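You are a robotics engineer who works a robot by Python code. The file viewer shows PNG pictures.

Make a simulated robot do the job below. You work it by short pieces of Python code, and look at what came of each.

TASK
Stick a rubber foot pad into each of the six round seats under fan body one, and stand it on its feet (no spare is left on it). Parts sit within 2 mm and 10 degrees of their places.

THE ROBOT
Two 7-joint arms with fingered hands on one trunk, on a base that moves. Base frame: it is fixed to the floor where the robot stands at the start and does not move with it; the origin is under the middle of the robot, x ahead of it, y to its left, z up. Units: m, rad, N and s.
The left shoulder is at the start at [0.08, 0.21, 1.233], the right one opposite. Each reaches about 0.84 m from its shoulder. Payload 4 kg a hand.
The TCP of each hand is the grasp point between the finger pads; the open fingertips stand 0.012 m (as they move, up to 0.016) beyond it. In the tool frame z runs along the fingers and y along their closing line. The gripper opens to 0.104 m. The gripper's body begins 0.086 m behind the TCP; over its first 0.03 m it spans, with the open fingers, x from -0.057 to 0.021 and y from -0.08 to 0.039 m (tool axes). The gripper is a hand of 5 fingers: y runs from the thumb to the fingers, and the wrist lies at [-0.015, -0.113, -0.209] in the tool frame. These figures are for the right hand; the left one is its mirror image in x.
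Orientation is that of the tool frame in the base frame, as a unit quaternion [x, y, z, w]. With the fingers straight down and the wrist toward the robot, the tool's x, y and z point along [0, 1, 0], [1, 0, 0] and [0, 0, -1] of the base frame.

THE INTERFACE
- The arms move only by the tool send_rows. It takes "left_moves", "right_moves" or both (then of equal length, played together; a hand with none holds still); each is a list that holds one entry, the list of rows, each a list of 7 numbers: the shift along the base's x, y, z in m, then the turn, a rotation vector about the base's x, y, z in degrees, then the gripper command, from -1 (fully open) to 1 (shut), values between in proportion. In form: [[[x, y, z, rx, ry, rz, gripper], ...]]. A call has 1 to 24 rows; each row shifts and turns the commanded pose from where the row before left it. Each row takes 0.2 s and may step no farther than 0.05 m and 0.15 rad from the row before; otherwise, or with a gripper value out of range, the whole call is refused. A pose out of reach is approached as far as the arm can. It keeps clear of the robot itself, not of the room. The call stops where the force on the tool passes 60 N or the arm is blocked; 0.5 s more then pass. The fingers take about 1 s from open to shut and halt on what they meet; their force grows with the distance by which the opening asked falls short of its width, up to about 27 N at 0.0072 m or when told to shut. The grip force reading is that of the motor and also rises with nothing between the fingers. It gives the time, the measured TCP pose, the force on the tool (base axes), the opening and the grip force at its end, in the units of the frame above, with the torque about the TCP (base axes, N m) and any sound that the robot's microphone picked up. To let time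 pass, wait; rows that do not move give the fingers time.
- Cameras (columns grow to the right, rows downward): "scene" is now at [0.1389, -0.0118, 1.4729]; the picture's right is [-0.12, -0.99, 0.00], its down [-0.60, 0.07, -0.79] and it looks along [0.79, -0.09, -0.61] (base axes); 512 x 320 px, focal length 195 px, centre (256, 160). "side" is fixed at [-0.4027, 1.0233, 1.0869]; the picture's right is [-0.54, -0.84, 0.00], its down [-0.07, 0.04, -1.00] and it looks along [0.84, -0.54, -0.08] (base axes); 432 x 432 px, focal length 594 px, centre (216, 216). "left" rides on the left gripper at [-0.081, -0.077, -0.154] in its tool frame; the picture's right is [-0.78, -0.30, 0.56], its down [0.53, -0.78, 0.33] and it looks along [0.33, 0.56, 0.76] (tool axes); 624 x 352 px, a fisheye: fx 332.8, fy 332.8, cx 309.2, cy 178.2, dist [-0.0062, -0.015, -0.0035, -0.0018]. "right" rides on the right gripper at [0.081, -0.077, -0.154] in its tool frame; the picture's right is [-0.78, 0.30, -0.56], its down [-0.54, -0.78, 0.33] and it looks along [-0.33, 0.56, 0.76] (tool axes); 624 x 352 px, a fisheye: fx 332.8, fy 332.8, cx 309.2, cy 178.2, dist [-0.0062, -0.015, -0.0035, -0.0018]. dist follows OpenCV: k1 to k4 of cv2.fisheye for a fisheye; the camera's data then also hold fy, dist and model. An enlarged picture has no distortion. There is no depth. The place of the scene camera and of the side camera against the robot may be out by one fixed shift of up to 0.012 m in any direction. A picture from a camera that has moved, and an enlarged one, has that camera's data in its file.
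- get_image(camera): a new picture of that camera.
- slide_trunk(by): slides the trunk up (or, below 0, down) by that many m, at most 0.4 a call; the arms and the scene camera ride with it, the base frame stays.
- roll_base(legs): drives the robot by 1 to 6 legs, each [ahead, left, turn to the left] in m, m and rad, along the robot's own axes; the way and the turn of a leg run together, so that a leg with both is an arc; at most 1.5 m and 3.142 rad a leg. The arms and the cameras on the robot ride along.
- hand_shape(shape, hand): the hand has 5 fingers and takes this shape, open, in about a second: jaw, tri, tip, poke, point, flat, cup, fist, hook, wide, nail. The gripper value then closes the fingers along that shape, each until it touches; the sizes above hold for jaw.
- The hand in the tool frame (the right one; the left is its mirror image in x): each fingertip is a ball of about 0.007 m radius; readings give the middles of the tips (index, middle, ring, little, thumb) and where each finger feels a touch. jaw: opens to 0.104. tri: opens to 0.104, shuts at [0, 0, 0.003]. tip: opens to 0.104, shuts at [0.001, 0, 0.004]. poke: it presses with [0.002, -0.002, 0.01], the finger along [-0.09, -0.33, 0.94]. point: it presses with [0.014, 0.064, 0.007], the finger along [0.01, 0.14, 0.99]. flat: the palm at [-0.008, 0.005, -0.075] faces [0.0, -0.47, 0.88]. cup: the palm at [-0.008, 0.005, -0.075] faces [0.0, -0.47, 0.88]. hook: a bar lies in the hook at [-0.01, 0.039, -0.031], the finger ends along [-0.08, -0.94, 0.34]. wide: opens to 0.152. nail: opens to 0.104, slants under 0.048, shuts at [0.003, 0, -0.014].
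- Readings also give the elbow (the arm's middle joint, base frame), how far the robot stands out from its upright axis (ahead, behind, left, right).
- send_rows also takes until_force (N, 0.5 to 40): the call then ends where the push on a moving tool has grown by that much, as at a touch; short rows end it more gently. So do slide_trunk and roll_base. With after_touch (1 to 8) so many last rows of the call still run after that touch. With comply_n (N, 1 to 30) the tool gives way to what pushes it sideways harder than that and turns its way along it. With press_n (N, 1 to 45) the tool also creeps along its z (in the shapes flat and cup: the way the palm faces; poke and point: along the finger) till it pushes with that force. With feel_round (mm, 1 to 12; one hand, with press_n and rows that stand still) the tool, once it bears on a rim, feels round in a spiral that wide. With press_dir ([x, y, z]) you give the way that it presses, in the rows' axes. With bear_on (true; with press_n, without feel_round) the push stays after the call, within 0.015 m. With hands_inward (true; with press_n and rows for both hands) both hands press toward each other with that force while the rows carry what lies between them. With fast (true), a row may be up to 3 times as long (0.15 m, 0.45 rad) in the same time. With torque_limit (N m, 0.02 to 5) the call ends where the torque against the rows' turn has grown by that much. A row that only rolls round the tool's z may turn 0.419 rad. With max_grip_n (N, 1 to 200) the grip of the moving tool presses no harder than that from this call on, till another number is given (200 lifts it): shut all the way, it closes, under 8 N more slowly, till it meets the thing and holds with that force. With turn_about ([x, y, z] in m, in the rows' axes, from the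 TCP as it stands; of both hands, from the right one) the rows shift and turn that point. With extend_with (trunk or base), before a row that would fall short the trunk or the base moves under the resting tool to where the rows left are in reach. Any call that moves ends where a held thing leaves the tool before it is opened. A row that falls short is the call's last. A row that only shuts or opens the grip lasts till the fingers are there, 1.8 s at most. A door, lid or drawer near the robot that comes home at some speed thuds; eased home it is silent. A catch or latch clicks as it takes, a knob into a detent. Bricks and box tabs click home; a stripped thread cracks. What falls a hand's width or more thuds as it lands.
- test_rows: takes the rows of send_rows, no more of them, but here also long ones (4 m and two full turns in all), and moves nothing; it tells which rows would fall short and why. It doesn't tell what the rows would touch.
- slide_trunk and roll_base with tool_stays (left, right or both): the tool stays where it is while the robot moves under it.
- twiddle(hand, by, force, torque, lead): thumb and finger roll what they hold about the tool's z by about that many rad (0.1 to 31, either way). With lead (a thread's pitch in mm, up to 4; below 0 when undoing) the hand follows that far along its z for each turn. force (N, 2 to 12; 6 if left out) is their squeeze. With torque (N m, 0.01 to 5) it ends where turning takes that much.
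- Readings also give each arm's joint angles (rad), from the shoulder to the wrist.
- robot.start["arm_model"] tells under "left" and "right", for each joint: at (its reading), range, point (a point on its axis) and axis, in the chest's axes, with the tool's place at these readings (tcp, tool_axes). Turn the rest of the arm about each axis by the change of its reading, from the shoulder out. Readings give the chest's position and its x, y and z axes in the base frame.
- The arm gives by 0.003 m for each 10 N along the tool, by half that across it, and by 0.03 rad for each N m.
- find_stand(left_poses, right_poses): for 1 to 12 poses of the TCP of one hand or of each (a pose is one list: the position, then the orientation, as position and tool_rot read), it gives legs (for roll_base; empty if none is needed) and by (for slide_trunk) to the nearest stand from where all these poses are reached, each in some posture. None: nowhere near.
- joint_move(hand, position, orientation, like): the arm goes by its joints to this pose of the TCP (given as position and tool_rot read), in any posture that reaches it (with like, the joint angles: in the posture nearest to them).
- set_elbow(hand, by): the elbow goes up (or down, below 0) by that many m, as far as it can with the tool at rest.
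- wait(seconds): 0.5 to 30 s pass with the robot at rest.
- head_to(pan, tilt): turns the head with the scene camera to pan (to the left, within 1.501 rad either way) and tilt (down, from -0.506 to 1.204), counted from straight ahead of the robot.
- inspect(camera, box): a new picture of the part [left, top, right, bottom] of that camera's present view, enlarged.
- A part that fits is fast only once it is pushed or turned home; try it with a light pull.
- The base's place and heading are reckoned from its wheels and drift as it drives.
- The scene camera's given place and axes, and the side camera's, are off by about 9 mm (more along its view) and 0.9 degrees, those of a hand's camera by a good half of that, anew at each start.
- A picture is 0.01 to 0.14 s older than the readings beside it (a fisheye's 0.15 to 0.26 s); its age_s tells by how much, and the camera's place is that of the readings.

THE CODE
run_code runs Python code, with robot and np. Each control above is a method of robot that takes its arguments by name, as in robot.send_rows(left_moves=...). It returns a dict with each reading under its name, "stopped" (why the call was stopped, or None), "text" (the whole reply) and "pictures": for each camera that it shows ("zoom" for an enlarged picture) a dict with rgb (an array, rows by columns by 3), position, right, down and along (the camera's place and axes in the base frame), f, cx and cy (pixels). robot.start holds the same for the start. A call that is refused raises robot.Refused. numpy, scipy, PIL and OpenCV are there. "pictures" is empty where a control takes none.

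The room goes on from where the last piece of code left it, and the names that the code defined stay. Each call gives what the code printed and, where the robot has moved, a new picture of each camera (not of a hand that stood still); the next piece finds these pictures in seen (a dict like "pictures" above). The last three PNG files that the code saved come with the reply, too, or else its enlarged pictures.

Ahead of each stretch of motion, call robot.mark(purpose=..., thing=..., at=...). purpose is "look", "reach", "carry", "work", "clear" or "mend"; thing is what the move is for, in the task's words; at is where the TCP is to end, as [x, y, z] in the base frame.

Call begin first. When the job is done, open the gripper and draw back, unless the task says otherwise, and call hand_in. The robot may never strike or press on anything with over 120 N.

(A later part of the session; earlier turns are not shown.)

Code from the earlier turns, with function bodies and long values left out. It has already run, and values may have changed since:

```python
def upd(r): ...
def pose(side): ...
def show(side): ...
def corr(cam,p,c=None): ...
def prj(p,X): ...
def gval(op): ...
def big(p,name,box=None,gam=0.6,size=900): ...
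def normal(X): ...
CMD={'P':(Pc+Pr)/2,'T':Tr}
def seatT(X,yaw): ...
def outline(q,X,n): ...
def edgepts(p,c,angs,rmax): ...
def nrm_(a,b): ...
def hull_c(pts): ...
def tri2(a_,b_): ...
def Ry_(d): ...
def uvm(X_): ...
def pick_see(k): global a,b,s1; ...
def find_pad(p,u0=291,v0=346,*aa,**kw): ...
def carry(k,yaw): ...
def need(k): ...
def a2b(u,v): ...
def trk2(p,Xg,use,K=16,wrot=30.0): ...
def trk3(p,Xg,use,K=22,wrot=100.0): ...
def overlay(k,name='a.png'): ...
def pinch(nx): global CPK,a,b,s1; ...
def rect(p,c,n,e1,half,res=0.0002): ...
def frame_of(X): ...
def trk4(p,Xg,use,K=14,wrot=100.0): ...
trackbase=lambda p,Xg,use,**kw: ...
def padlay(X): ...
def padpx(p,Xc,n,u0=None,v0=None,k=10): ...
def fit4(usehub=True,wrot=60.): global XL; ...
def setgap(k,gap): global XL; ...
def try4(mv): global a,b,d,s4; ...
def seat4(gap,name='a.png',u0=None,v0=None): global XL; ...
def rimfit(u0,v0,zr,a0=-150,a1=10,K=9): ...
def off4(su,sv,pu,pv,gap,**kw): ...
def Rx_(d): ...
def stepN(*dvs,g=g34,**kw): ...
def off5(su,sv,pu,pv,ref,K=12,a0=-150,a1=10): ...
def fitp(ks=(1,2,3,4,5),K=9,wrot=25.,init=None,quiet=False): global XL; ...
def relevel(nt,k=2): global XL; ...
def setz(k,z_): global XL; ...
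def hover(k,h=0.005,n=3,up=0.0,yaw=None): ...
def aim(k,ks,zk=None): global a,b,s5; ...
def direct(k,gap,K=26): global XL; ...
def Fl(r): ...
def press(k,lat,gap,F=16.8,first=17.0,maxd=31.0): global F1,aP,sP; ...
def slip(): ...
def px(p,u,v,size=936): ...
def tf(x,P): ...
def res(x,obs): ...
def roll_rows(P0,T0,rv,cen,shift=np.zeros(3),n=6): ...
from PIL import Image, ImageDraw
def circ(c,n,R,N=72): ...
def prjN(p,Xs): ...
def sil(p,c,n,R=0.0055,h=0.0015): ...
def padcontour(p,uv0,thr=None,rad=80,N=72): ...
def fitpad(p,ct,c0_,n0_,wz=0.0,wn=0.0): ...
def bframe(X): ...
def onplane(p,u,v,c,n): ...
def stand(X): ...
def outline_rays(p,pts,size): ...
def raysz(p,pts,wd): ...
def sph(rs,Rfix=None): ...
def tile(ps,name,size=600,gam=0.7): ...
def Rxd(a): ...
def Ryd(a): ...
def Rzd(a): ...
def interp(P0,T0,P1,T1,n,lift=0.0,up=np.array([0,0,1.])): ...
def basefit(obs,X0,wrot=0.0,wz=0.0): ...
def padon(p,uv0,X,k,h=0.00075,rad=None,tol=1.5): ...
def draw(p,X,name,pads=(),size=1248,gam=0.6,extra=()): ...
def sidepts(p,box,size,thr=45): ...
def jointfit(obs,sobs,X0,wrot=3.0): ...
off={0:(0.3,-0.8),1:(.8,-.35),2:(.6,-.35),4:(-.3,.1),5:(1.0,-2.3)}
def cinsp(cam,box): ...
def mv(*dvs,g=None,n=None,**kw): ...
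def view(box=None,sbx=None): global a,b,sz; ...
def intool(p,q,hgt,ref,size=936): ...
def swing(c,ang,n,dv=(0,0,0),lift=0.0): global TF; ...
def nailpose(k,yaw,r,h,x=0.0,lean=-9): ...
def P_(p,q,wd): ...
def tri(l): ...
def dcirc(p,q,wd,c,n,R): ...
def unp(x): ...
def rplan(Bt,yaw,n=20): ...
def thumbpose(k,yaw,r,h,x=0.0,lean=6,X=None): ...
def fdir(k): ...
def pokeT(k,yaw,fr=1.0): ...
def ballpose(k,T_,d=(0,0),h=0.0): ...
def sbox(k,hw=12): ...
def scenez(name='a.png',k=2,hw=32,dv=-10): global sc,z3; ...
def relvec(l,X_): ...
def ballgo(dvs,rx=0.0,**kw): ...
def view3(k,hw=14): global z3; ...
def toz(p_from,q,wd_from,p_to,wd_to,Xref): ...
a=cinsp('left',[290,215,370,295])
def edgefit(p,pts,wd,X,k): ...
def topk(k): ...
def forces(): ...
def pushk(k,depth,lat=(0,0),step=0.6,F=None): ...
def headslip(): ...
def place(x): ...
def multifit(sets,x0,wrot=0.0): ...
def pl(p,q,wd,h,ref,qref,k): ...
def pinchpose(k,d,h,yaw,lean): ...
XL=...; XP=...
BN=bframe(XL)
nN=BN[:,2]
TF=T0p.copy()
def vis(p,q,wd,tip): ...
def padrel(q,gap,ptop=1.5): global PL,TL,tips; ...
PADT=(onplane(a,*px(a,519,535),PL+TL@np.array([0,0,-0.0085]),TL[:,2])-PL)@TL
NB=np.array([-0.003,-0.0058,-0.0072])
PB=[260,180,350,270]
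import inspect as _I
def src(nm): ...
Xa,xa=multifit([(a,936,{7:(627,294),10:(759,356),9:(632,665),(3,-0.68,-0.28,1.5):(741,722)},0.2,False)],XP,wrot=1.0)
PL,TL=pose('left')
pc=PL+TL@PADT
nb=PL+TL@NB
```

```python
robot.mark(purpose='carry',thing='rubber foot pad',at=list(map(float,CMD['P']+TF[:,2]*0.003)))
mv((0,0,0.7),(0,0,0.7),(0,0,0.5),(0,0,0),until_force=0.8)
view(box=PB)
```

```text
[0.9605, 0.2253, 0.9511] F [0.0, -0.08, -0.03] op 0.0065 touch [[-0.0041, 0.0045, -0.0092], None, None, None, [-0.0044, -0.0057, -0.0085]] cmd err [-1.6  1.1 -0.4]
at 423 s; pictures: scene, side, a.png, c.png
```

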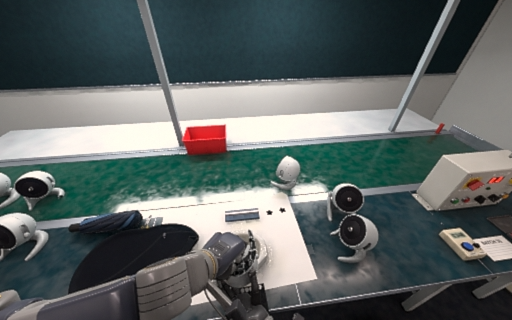

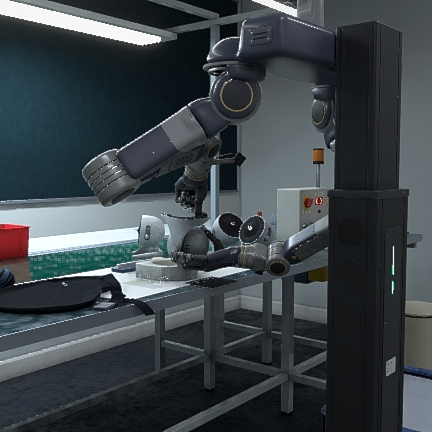

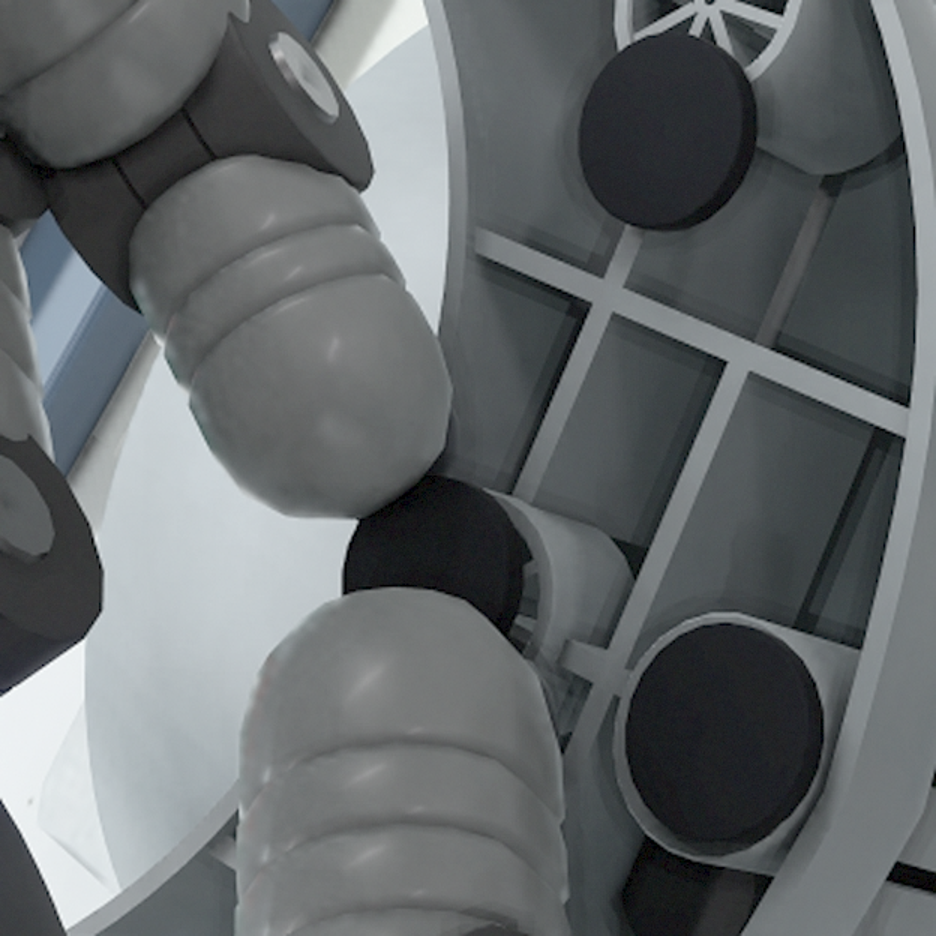

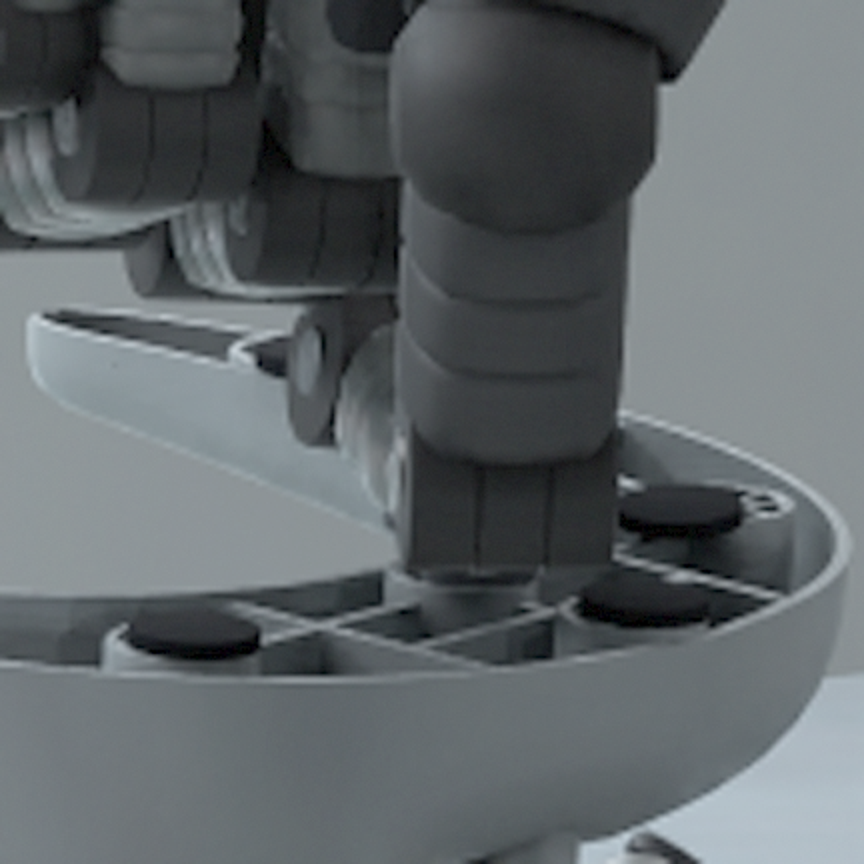

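```python
Xa,xa=multifit([(a,936,{7:(603,297),10:(738,362),9:(610,673),(3,-0.68,-0.28,1.5):(718,731)},0.2,False)],XP,wrot=1.0)
draw(a,Xa,'a.png',size=936)
for h in (1,1.5,2.5,3.5):
    print(h, edgefit(a,[(343,575),(348,545),(360,520),(440,476),(480,484),(508,515),(523,560),(520,605)],936,Xa+nN*h*1e-3,2))
forces()
```

```text
seat3 [963.2 -82.7 951.6] yaw,pitch(front down +),roll(right down +) [21.9 -9.5 -5.3] shifts [] rms 0.71 max 1.4
1 (array([ 1.45, -0.76]), array([-0.2, -1.1, -1. ,  1.1, -1.5,  0.9, -0.2, -1.9]))
1.5 (array([ 1.09, -0.79]), array([ 0. , -1. , -0.9,  1. , -1.5,  0.9, -0. , -1.7]))
2.5 (array([ 0.36, -0.85]), array([ 0.4, -0.7, -0.7,  0.9, -1.6,  1. ,  0.2, -1.2]))
3.5 (array([-0.38, -0.91]), array([ 0.8, -0.4, -0.5,  0.8, -1.6,  1. ,  0.5, -0.7]))
left F (fwd,left,up) [-0.  -0.1 -0. ]  right F [-0.6  0.5 -3.1] tip [-0.0045, 0.01, -0.0141] touch [-0.0041, 0.0045, -0.0092] R open 0.1007
at 423 s; pictures: a.png
```

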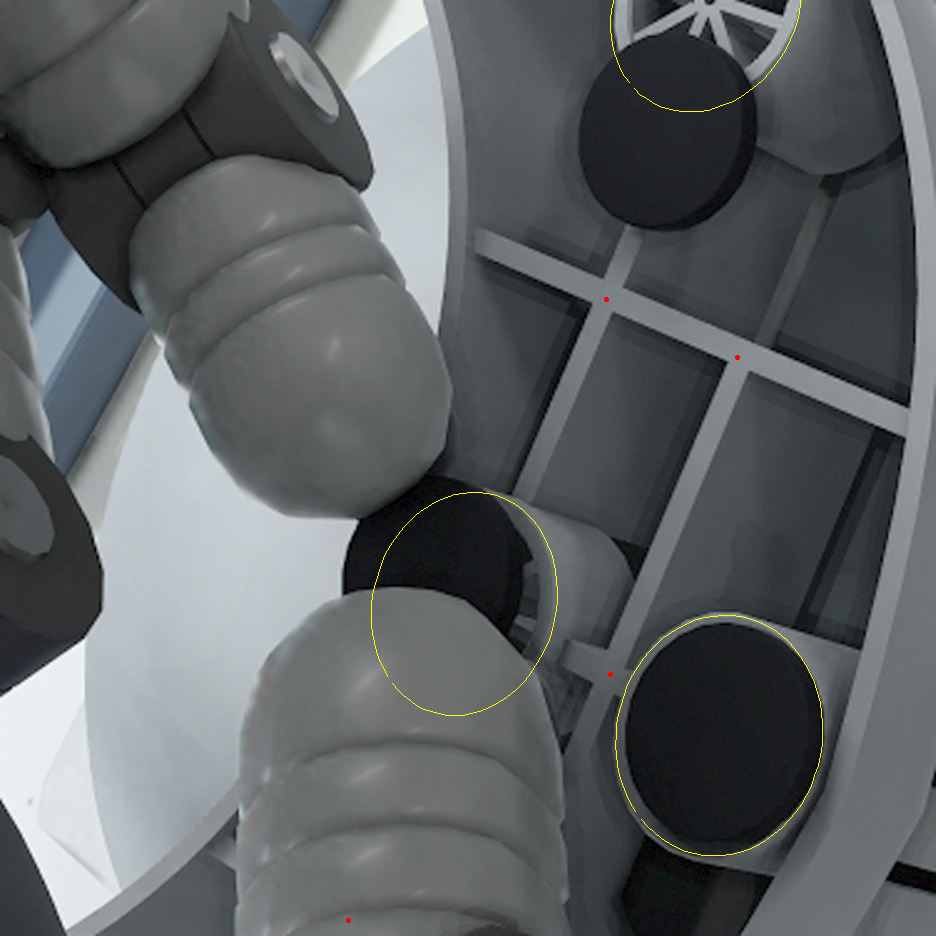

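```python
mv((0,-0.15,0.5),(0,-0.15,0.5),(0,0,0.5),(0,0,0),until_force=0.7)
view(box=PB); forces()
```

```text
STOPPED: stopped in row 3 (left hand): the force on the tool changed by as much as was asked; the commanded pose now lies on the row's line, as far along as the tool got
STOP stopped in row 3 (left hand): the force on the tool changed by as much as was asked; the commanded pose now lies on the row's line, as far along as the tool got
[0.9603, 0.2263, 0.9501] F [0.07, -0.09, 1.03] op 0.0066 touch [[-0.004, 0.0061, -0.0096], None, None, None, [-0.0034, -0.0053, -0.0081]] cmd err [-0.  -0.1 -0. ]
left F (fwd,left,up) [ 0.2 -0.2  1. ]  right F [-0.6  0.4 -3.6] tip [-0.0045, 0.01, -0.0141] touch [-0.004, 0.0061, -0.0096] R open 0.1007
at 425 s; pictures: scene, side, a.png, c.png
```

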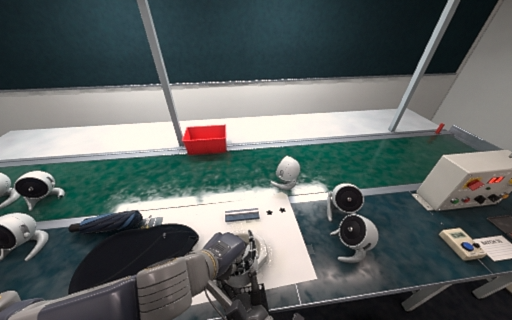

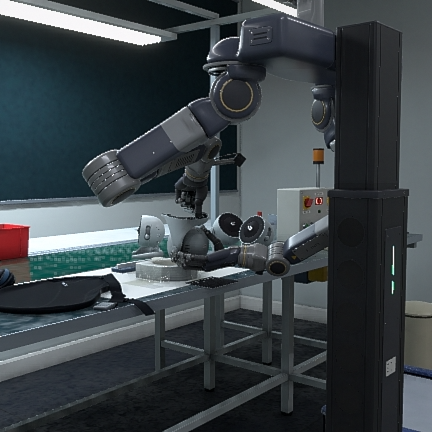

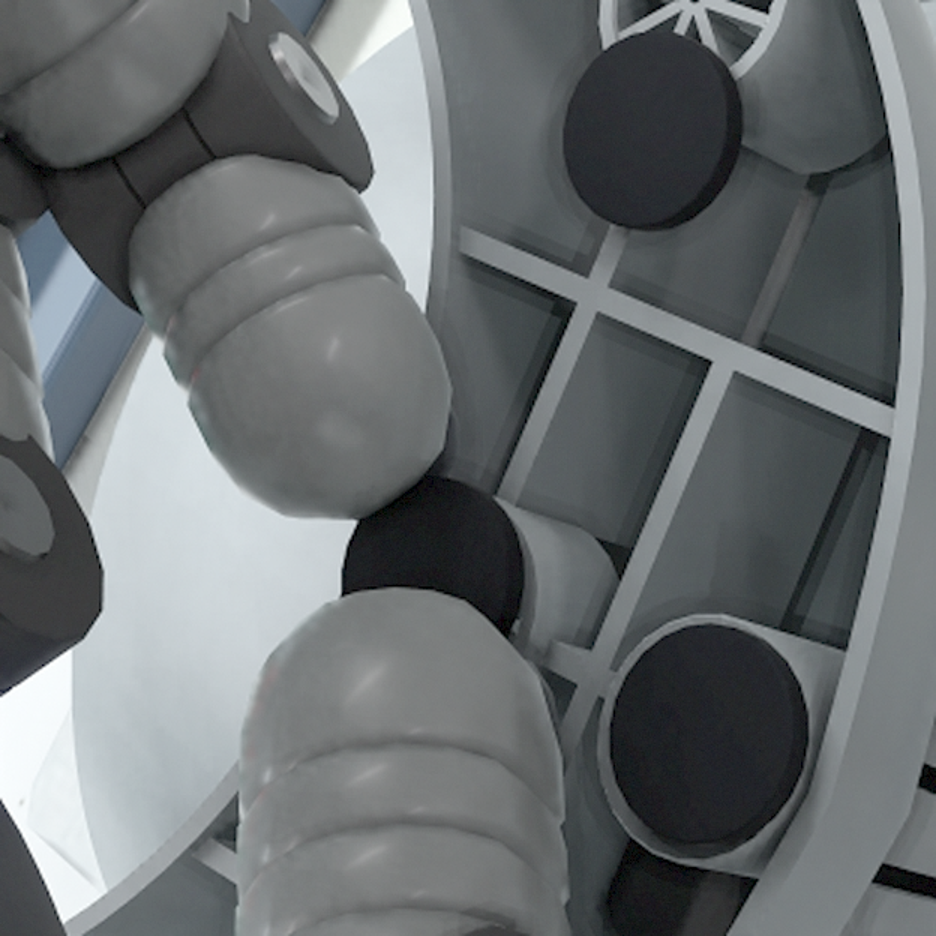

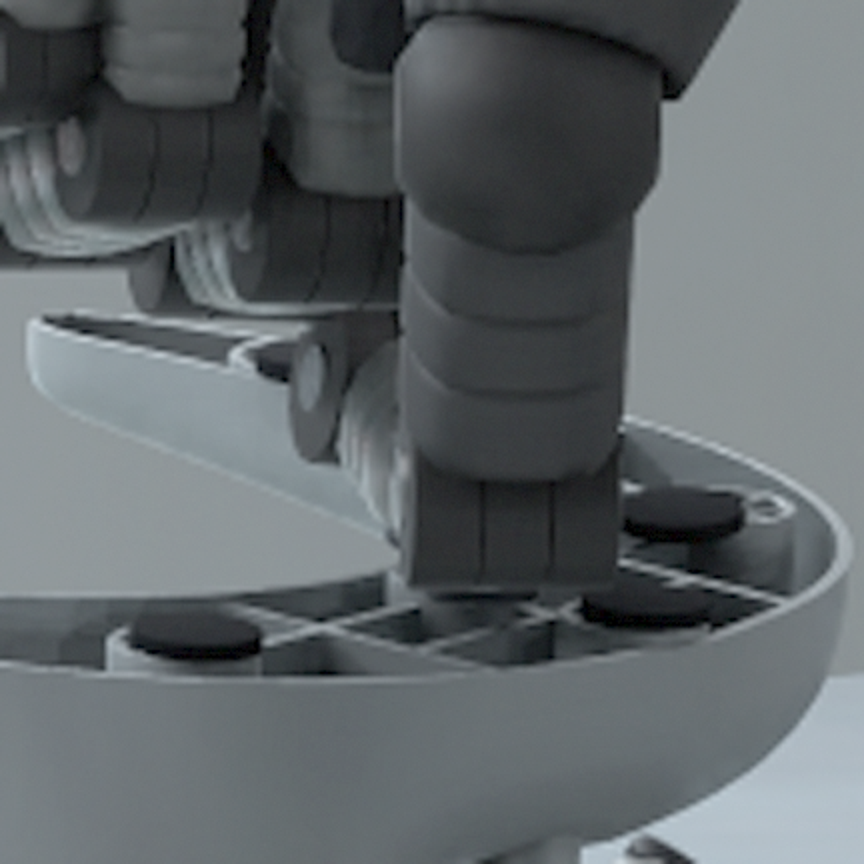

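```python
Xa,xa=multifit([(a,936,{7:(589,297),10:(724,362),9:(594,674),(3,-0.68,-0.28,1.5):(703,733)},0.2,False)],XP,wrot=1.0)
draw(a,Xa,'a.png',size=936)
for h in (0.5,1,1.5,2.):
    print(h, edgefit(a,[(343,575),(348,545),(360,520),(440,476),(480,484),(508,515),(523,560),(520,605)],936,Xa+nN*h*1e-3,2))
```

```text
seat3 [963.5 -82.8 951.6] yaw,pitch(front down +),roll(right down +) [21.8 -9.6 -5.2] shifts [] rms 0.71 max 1.3
0.5 (array([ 0.85, -1.11]), array([ 0.1, -1. , -0.9,  1. , -1.5,  0.9,  0. , -1.6]))
1 (array([ 0.48, -1.14]), array([ 0.3, -0.8, -0.8,  1. , -1.6,  1. ,  0.2, -1.4]))
1.5 (array([ 0.12, -1.17]), array([ 0.5, -0.7, -0.7,  0.9, -1.6,  1. ,  0.3, -1.1]))
2.0 (array([-0.25, -1.2 ]), array([ 0.7, -0.5, -0.6,  0.9, -1.6,  1. ,  0.4, -0.9]))
at 425 s; pictures: a.png
```

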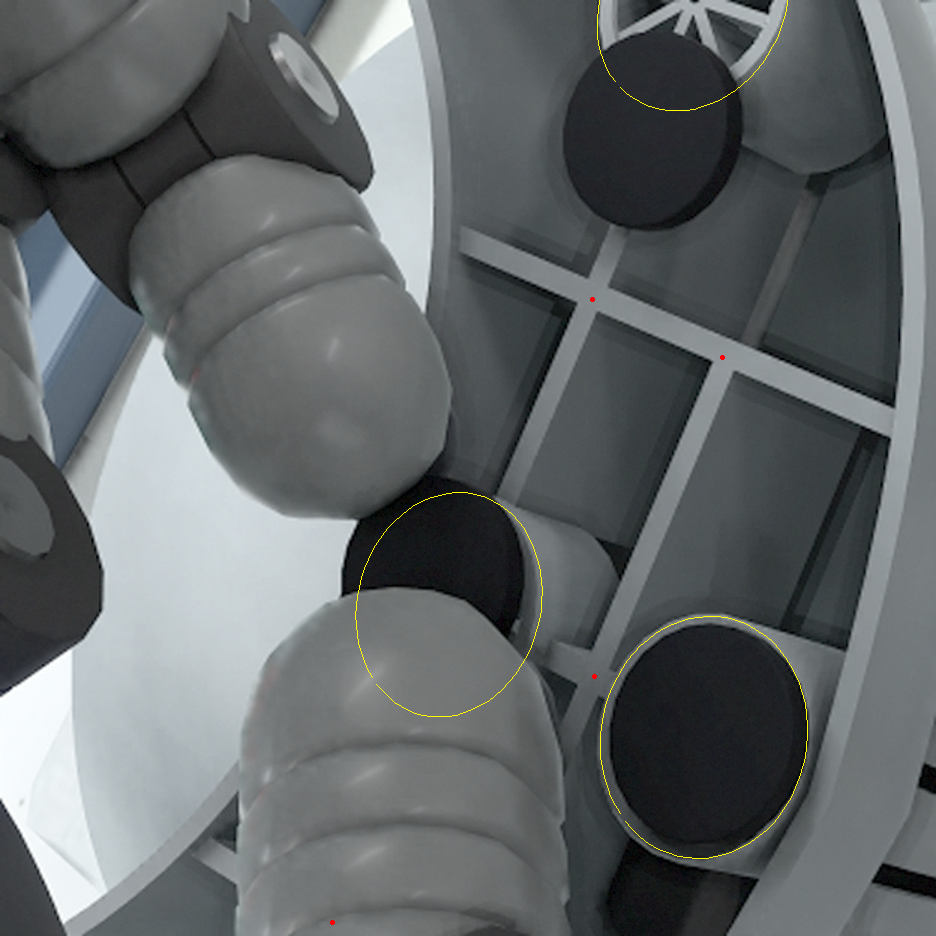

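```python
mv((0.4,0,-0.35),(0.4,0,0),(0,0,0))
view(box=PB); forces()
```

```text
[0.9589, 0.2268, 0.9502] F [-0.45, 0.41, 0.52] op 0.0057 touch [[-0.0035, 0.0058, -0.0094], None, None, None, [-0.0047, -0.0049, -0.0083]] cmd err [-0.8 -1.5 -0. ]
left F (fwd,left,up) [-0.2  0.5  0.6]  right F [-0.6  0.2 -3.6] tip [-0.0045, 0.01, -0.0141] touch [-0.0035, 0.0058, -0.0094] R open 0.1008
at 427 s; pictures: scene, side, a.png, c.png
```

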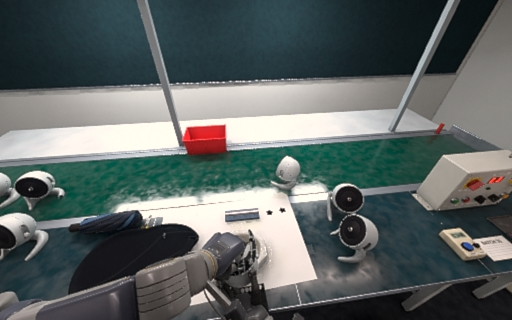

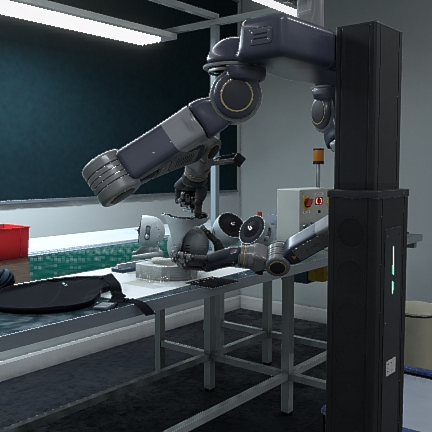

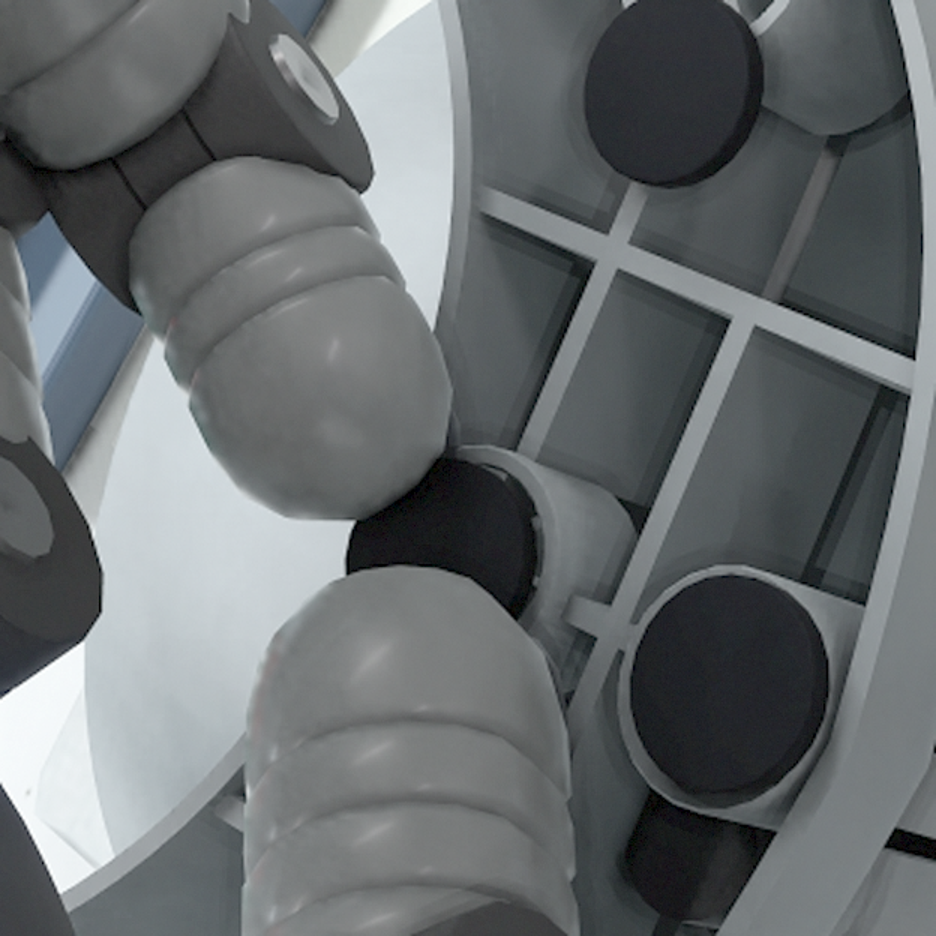

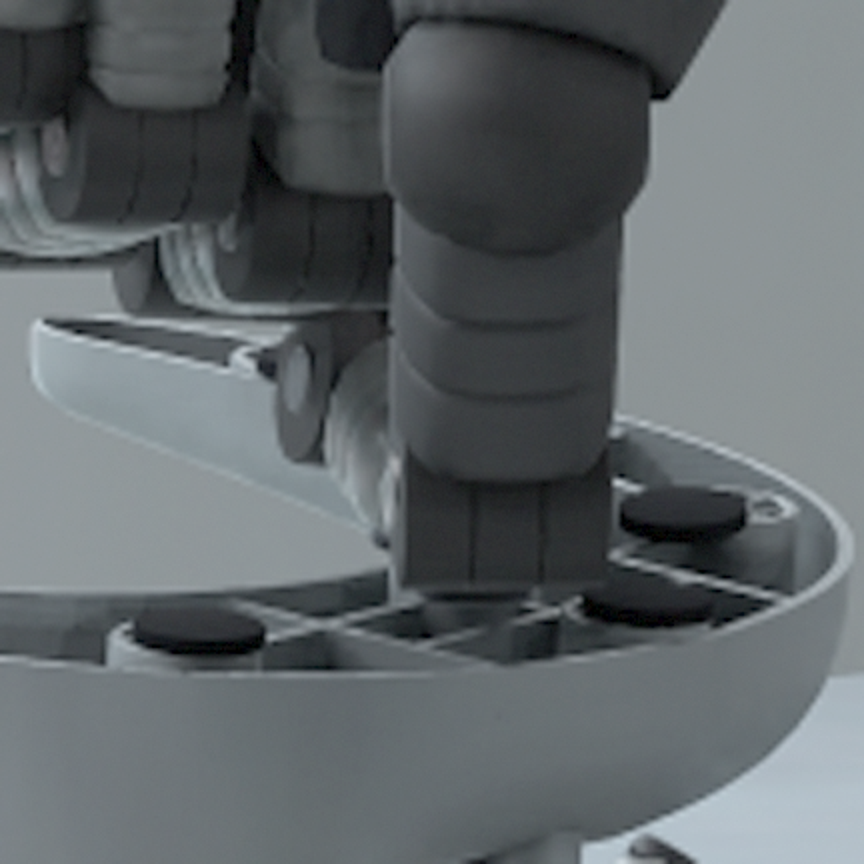

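```python
Xa,xa=multifit([(a,936,{7:(612,251),10:(746,312),9:(614,627),(3,-0.68,-0.28,1.5):(724,683)},0.2,False)],XP,wrot=1.0)
draw(a,Xa,'a.png',size=936)
for h in (0,0.5,1,1.5,2.):
    print(h, edgefit(a,[(346,562),(350,535),(445,458),(480,465),(515,490),(535,530),(538,565),(528,603)],936,Xa+nN*h*1e-3,2))
b_=cinsp('left',[285,215,325,255]); big(b_,'b.png',size=936,gam=0.45)
```

```text
seat3 [961.5 -83.4 952.6] yaw,pitch(front down +),roll(right down +) [21.6 -9.2 -4.9] shifts [] rms 0.47 max 0.8
0 (array([0.98, 0.71]), array([-4.5, -4.9,  0.2, -0.5, -0.3, -1.9, -3.3, -3.5]))
0.5 (array([0.62, 0.68]), array([-4.3, -4.7,  0.2, -0.5, -0.2, -1.9, -3.2, -3.3]))
1 (array([0.26, 0.64]), array([-4. , -4.4,  0.2, -0.5, -0.2, -1.8, -3. , -3.1]))
1.5 (array([-0.1 ,  0.61]), array([-3.7, -4.2,  0.2, -0.5, -0.1, -1.7, -2.9, -2.8]))
2.0 (array([-0.46,  0.58]), array([-3.5, -4. ,  0.3, -0.5, -0.1, -1.6, -2.7, -2.6]))
at 427 s; pictures: a.png, b.png
```

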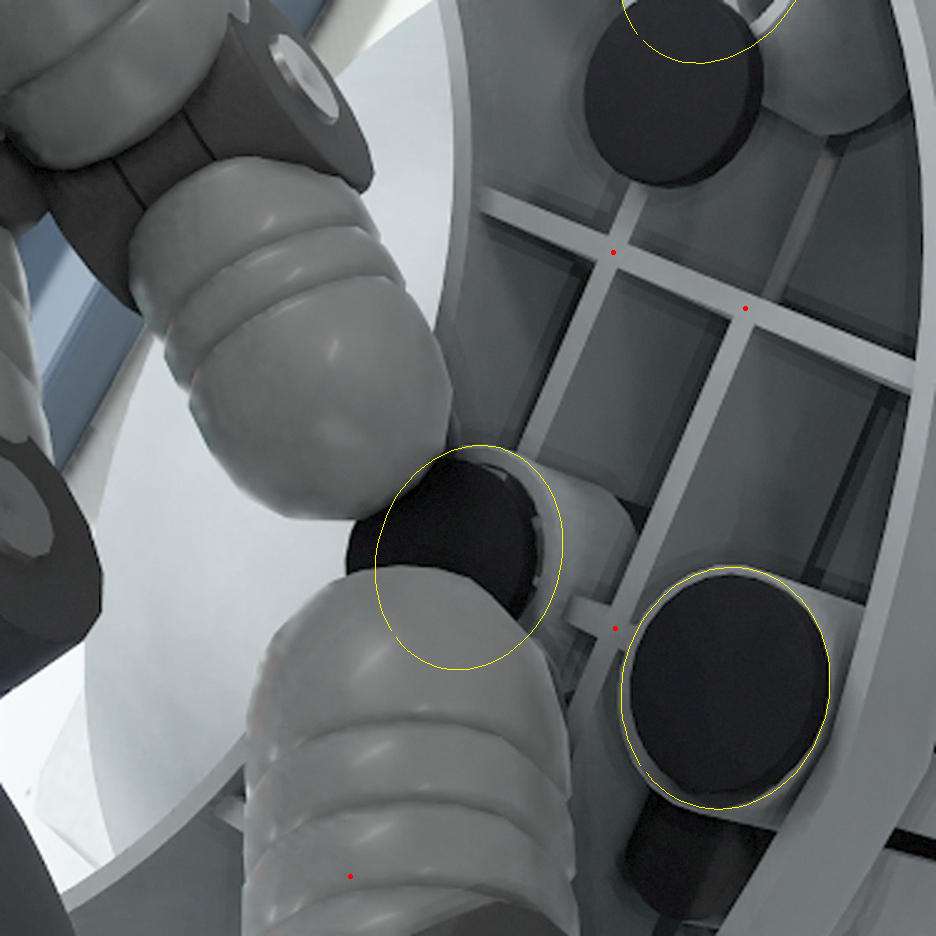

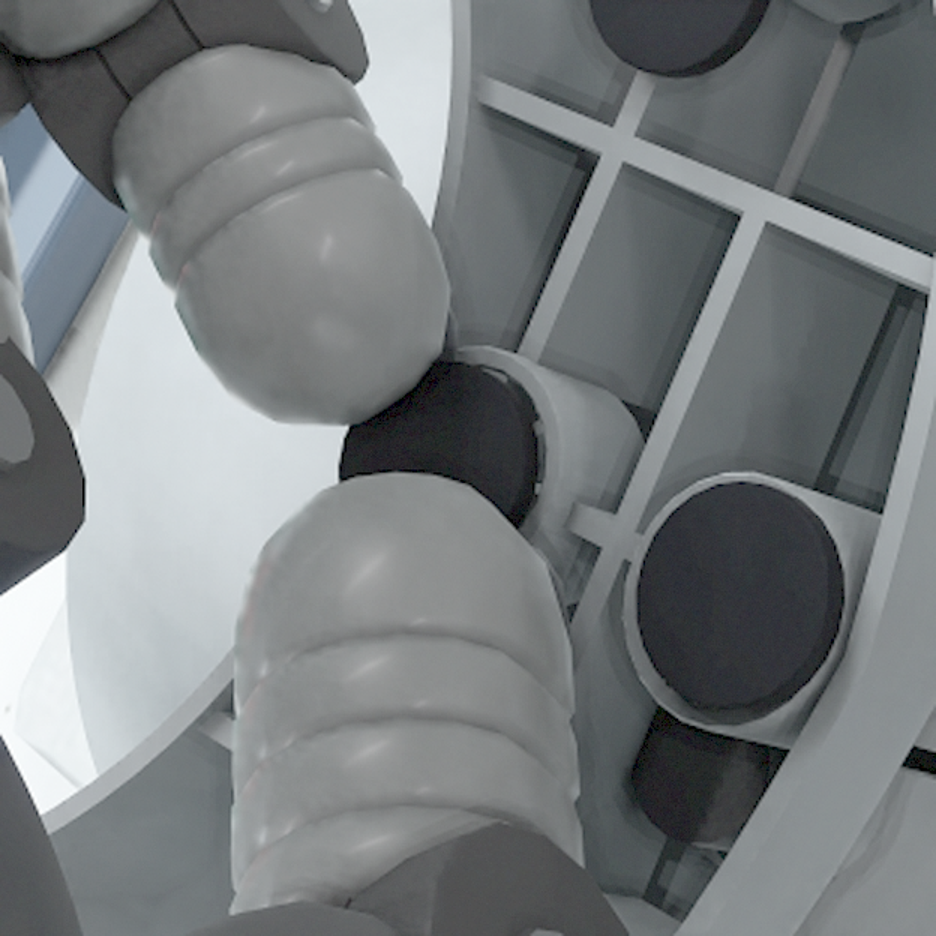

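```python
robot.mark(purpose='clear',thing='rubber foot pad',at=list(map(float,CMD['P'])))
rows=[[0,0,0,0,0,0,gval(o)] for o in (0.005,0.008,0.011,0.014,0.017,0.017)]
upd(robot.send_rows(left_moves=[rows])); GG=gval(0.017)
view(box=PB); forces()
```

```text
[0.9589, 0.2267, 0.9501] F [-0.07, -0.09, -0.05] op 0.0162 touch None cmd err [-0.9 -1.5  0.1]
left F (fwd,left,up) [-0.1 -0.1 -0. ]  right F [-0.3  0.3 -3.4] tip [-0.0027, 0.0158, -0.0138] touch None R open 0.101
at 430 s; pictures: scene, left, side, a.png, c.png
```

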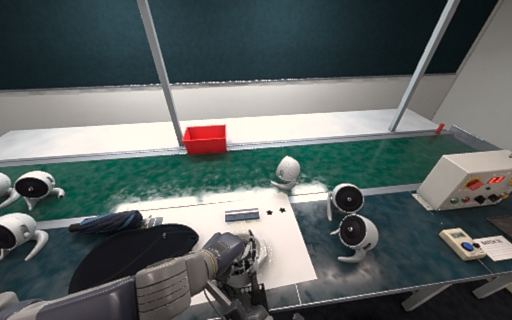

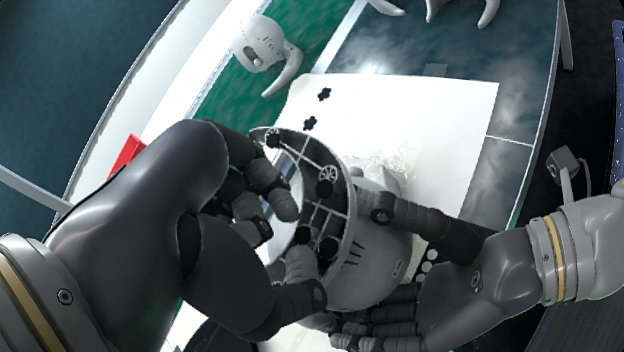

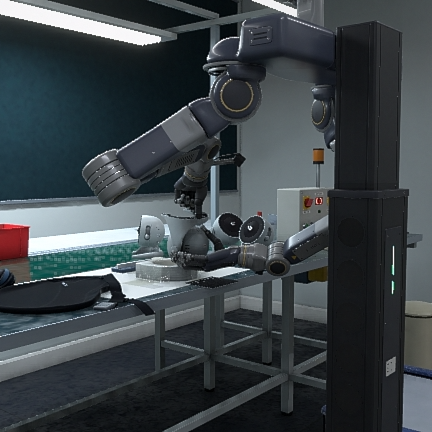

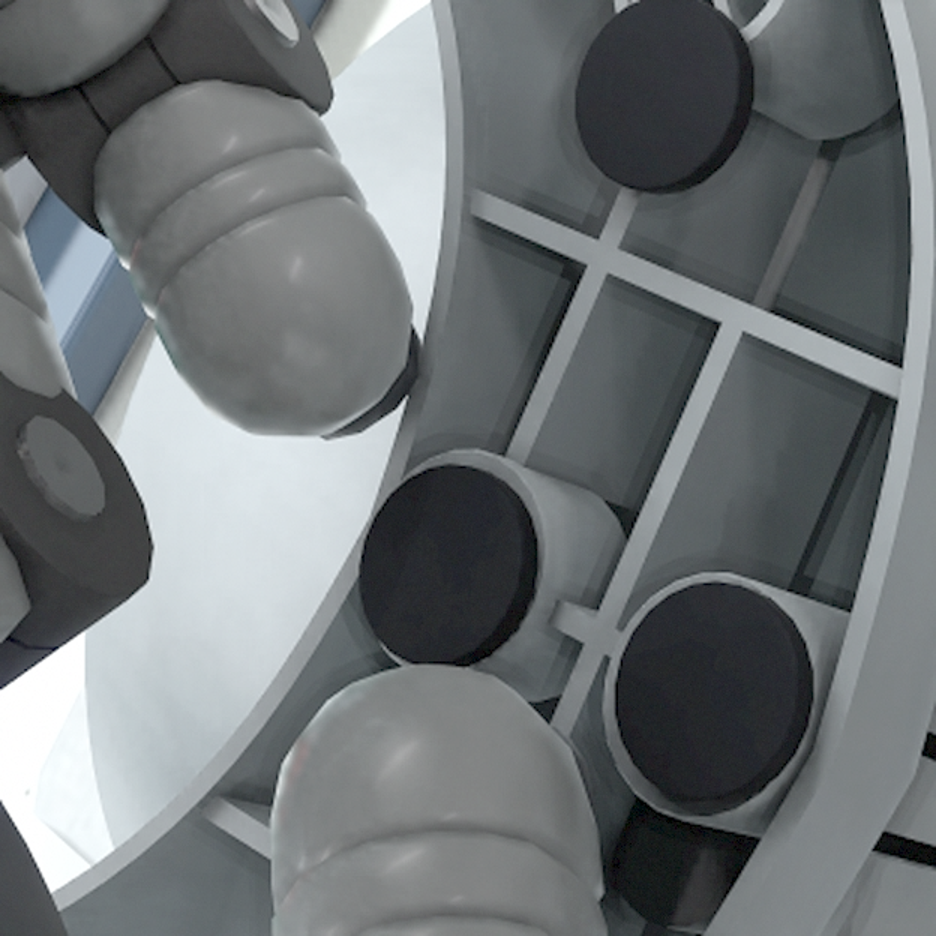

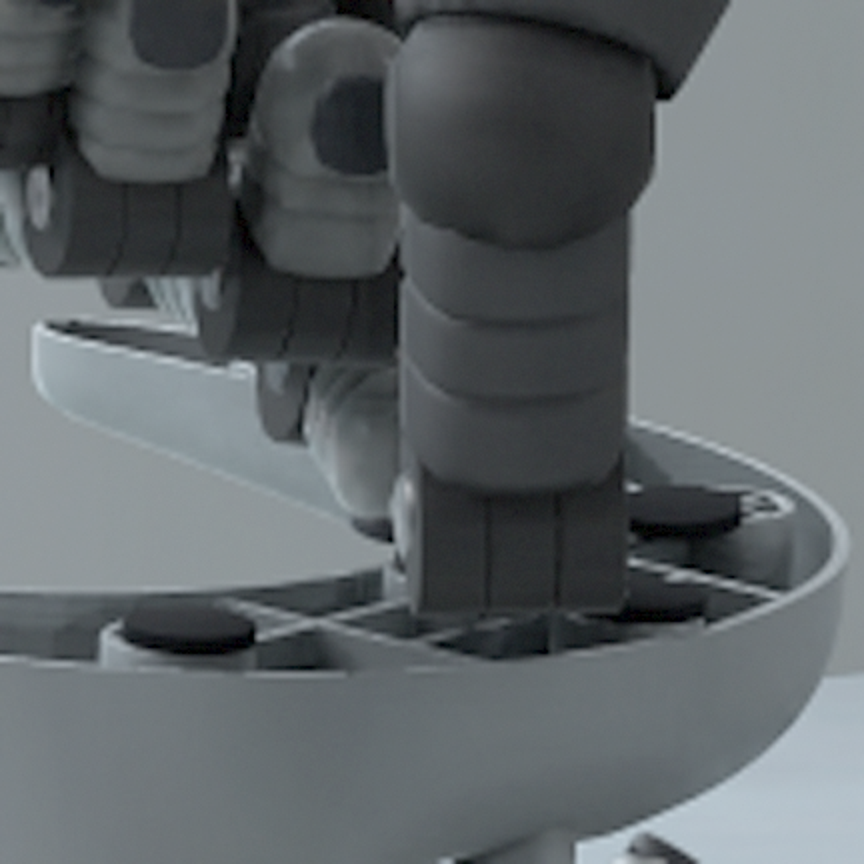

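```python
Xa,xa=multifit([(a,936,{7:(602,256),10:(736,317),9:(601,634),(3,-0.68,-0.28,1.5):(710,691)},0.2,False)],XP,wrot=1.0)
print(padon(a,px(a,448,563),Xa,2)[:3], padon(a,px(a,712,693),Xa,3)[:3])
off[2]=padon(a,px(a,448,563),Xa,2)[0]
HCc=XL[2]+BN@np.array([13,0,-88])*1e-3
print(HCc,uvm(HCc))
sp=corr('side',robot.get_image(camera='side')['pictures']['side']); u_,v_=prj(sp,HCc); print(u_,v_)
z=cinsp('side',[int(u_-45),int(v_-50),int(u_+45),int(v_+40)]); k=big(z,'a.png',size=1000,gam=0.7)
im=Image.open('a.png'); d=ImageDraw.Draw(im); q=(np.array(prj(z,HCc))+.5)*k; R_=z['f']*0.052/np.linalg.norm(HCc-z['position'])*k
d.ellipse([q[0]-3,q[1]-3,q[0]+3,q[1]+3],fill='red'); d.ellipse([q[0]-R_,q[1]-R_,q[0]+R_,q[1]+R_],outline='yellow'); im.save('a.png')
rr=robot.get_image(camera='right')['pictures']['right']; big(rr,'b.png',size=1248,gam=0.7)
show('right'); PR,TR=pose('right'); print(TR, 'head in right tool',np.round(TR.T@(HCc-PR)*1e3,1))
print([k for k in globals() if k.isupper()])
```

```text
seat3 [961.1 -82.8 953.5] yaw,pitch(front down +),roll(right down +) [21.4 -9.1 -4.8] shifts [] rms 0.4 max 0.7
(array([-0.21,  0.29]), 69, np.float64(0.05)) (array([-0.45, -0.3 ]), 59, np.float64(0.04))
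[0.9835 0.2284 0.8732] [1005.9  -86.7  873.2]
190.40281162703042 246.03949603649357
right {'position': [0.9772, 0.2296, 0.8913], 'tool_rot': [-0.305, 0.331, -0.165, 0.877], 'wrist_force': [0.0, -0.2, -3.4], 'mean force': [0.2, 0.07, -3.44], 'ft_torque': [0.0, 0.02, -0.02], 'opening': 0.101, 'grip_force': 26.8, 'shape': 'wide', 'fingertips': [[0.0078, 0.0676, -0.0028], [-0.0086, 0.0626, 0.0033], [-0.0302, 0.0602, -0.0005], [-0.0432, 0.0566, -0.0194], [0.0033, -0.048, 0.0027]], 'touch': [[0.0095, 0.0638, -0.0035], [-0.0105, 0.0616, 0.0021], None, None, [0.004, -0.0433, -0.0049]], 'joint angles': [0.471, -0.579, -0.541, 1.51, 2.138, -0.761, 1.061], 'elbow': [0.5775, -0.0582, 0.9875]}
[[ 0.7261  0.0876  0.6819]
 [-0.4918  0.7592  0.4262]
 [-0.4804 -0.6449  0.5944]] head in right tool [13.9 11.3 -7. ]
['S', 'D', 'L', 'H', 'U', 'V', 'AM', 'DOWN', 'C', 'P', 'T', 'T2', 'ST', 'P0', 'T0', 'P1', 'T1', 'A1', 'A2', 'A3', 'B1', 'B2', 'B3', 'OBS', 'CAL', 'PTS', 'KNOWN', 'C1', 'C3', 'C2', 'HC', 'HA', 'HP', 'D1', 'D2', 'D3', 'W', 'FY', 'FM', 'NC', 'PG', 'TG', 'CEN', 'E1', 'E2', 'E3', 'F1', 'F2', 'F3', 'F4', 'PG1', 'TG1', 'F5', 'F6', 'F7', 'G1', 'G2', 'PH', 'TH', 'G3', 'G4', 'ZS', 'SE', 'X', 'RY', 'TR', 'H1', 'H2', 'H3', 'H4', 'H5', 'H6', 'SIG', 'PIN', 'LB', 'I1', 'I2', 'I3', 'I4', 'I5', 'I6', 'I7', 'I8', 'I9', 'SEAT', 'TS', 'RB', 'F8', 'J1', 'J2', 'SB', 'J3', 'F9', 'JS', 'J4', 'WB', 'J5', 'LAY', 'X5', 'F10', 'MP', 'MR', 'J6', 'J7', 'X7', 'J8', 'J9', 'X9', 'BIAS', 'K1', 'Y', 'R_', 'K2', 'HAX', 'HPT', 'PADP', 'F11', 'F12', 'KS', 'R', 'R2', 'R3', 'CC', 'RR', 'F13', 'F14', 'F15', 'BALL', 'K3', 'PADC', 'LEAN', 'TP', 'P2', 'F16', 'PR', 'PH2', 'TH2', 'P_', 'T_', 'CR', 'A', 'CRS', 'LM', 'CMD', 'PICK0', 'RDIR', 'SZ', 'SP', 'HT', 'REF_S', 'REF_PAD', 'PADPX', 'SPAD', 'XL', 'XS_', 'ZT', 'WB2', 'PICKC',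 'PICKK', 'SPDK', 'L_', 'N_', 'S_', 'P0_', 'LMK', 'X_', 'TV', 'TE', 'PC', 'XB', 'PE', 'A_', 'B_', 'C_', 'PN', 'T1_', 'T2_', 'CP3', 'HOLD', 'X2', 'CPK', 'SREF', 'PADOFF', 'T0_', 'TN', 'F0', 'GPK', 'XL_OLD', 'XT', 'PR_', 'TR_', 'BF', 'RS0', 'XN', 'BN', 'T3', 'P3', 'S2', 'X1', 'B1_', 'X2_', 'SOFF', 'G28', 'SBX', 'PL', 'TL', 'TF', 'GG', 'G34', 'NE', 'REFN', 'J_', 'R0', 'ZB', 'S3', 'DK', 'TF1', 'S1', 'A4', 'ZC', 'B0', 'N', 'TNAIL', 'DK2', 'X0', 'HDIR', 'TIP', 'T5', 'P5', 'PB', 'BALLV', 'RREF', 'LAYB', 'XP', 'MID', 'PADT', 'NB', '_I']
at 430 s; pictures: a.png, b.png
```

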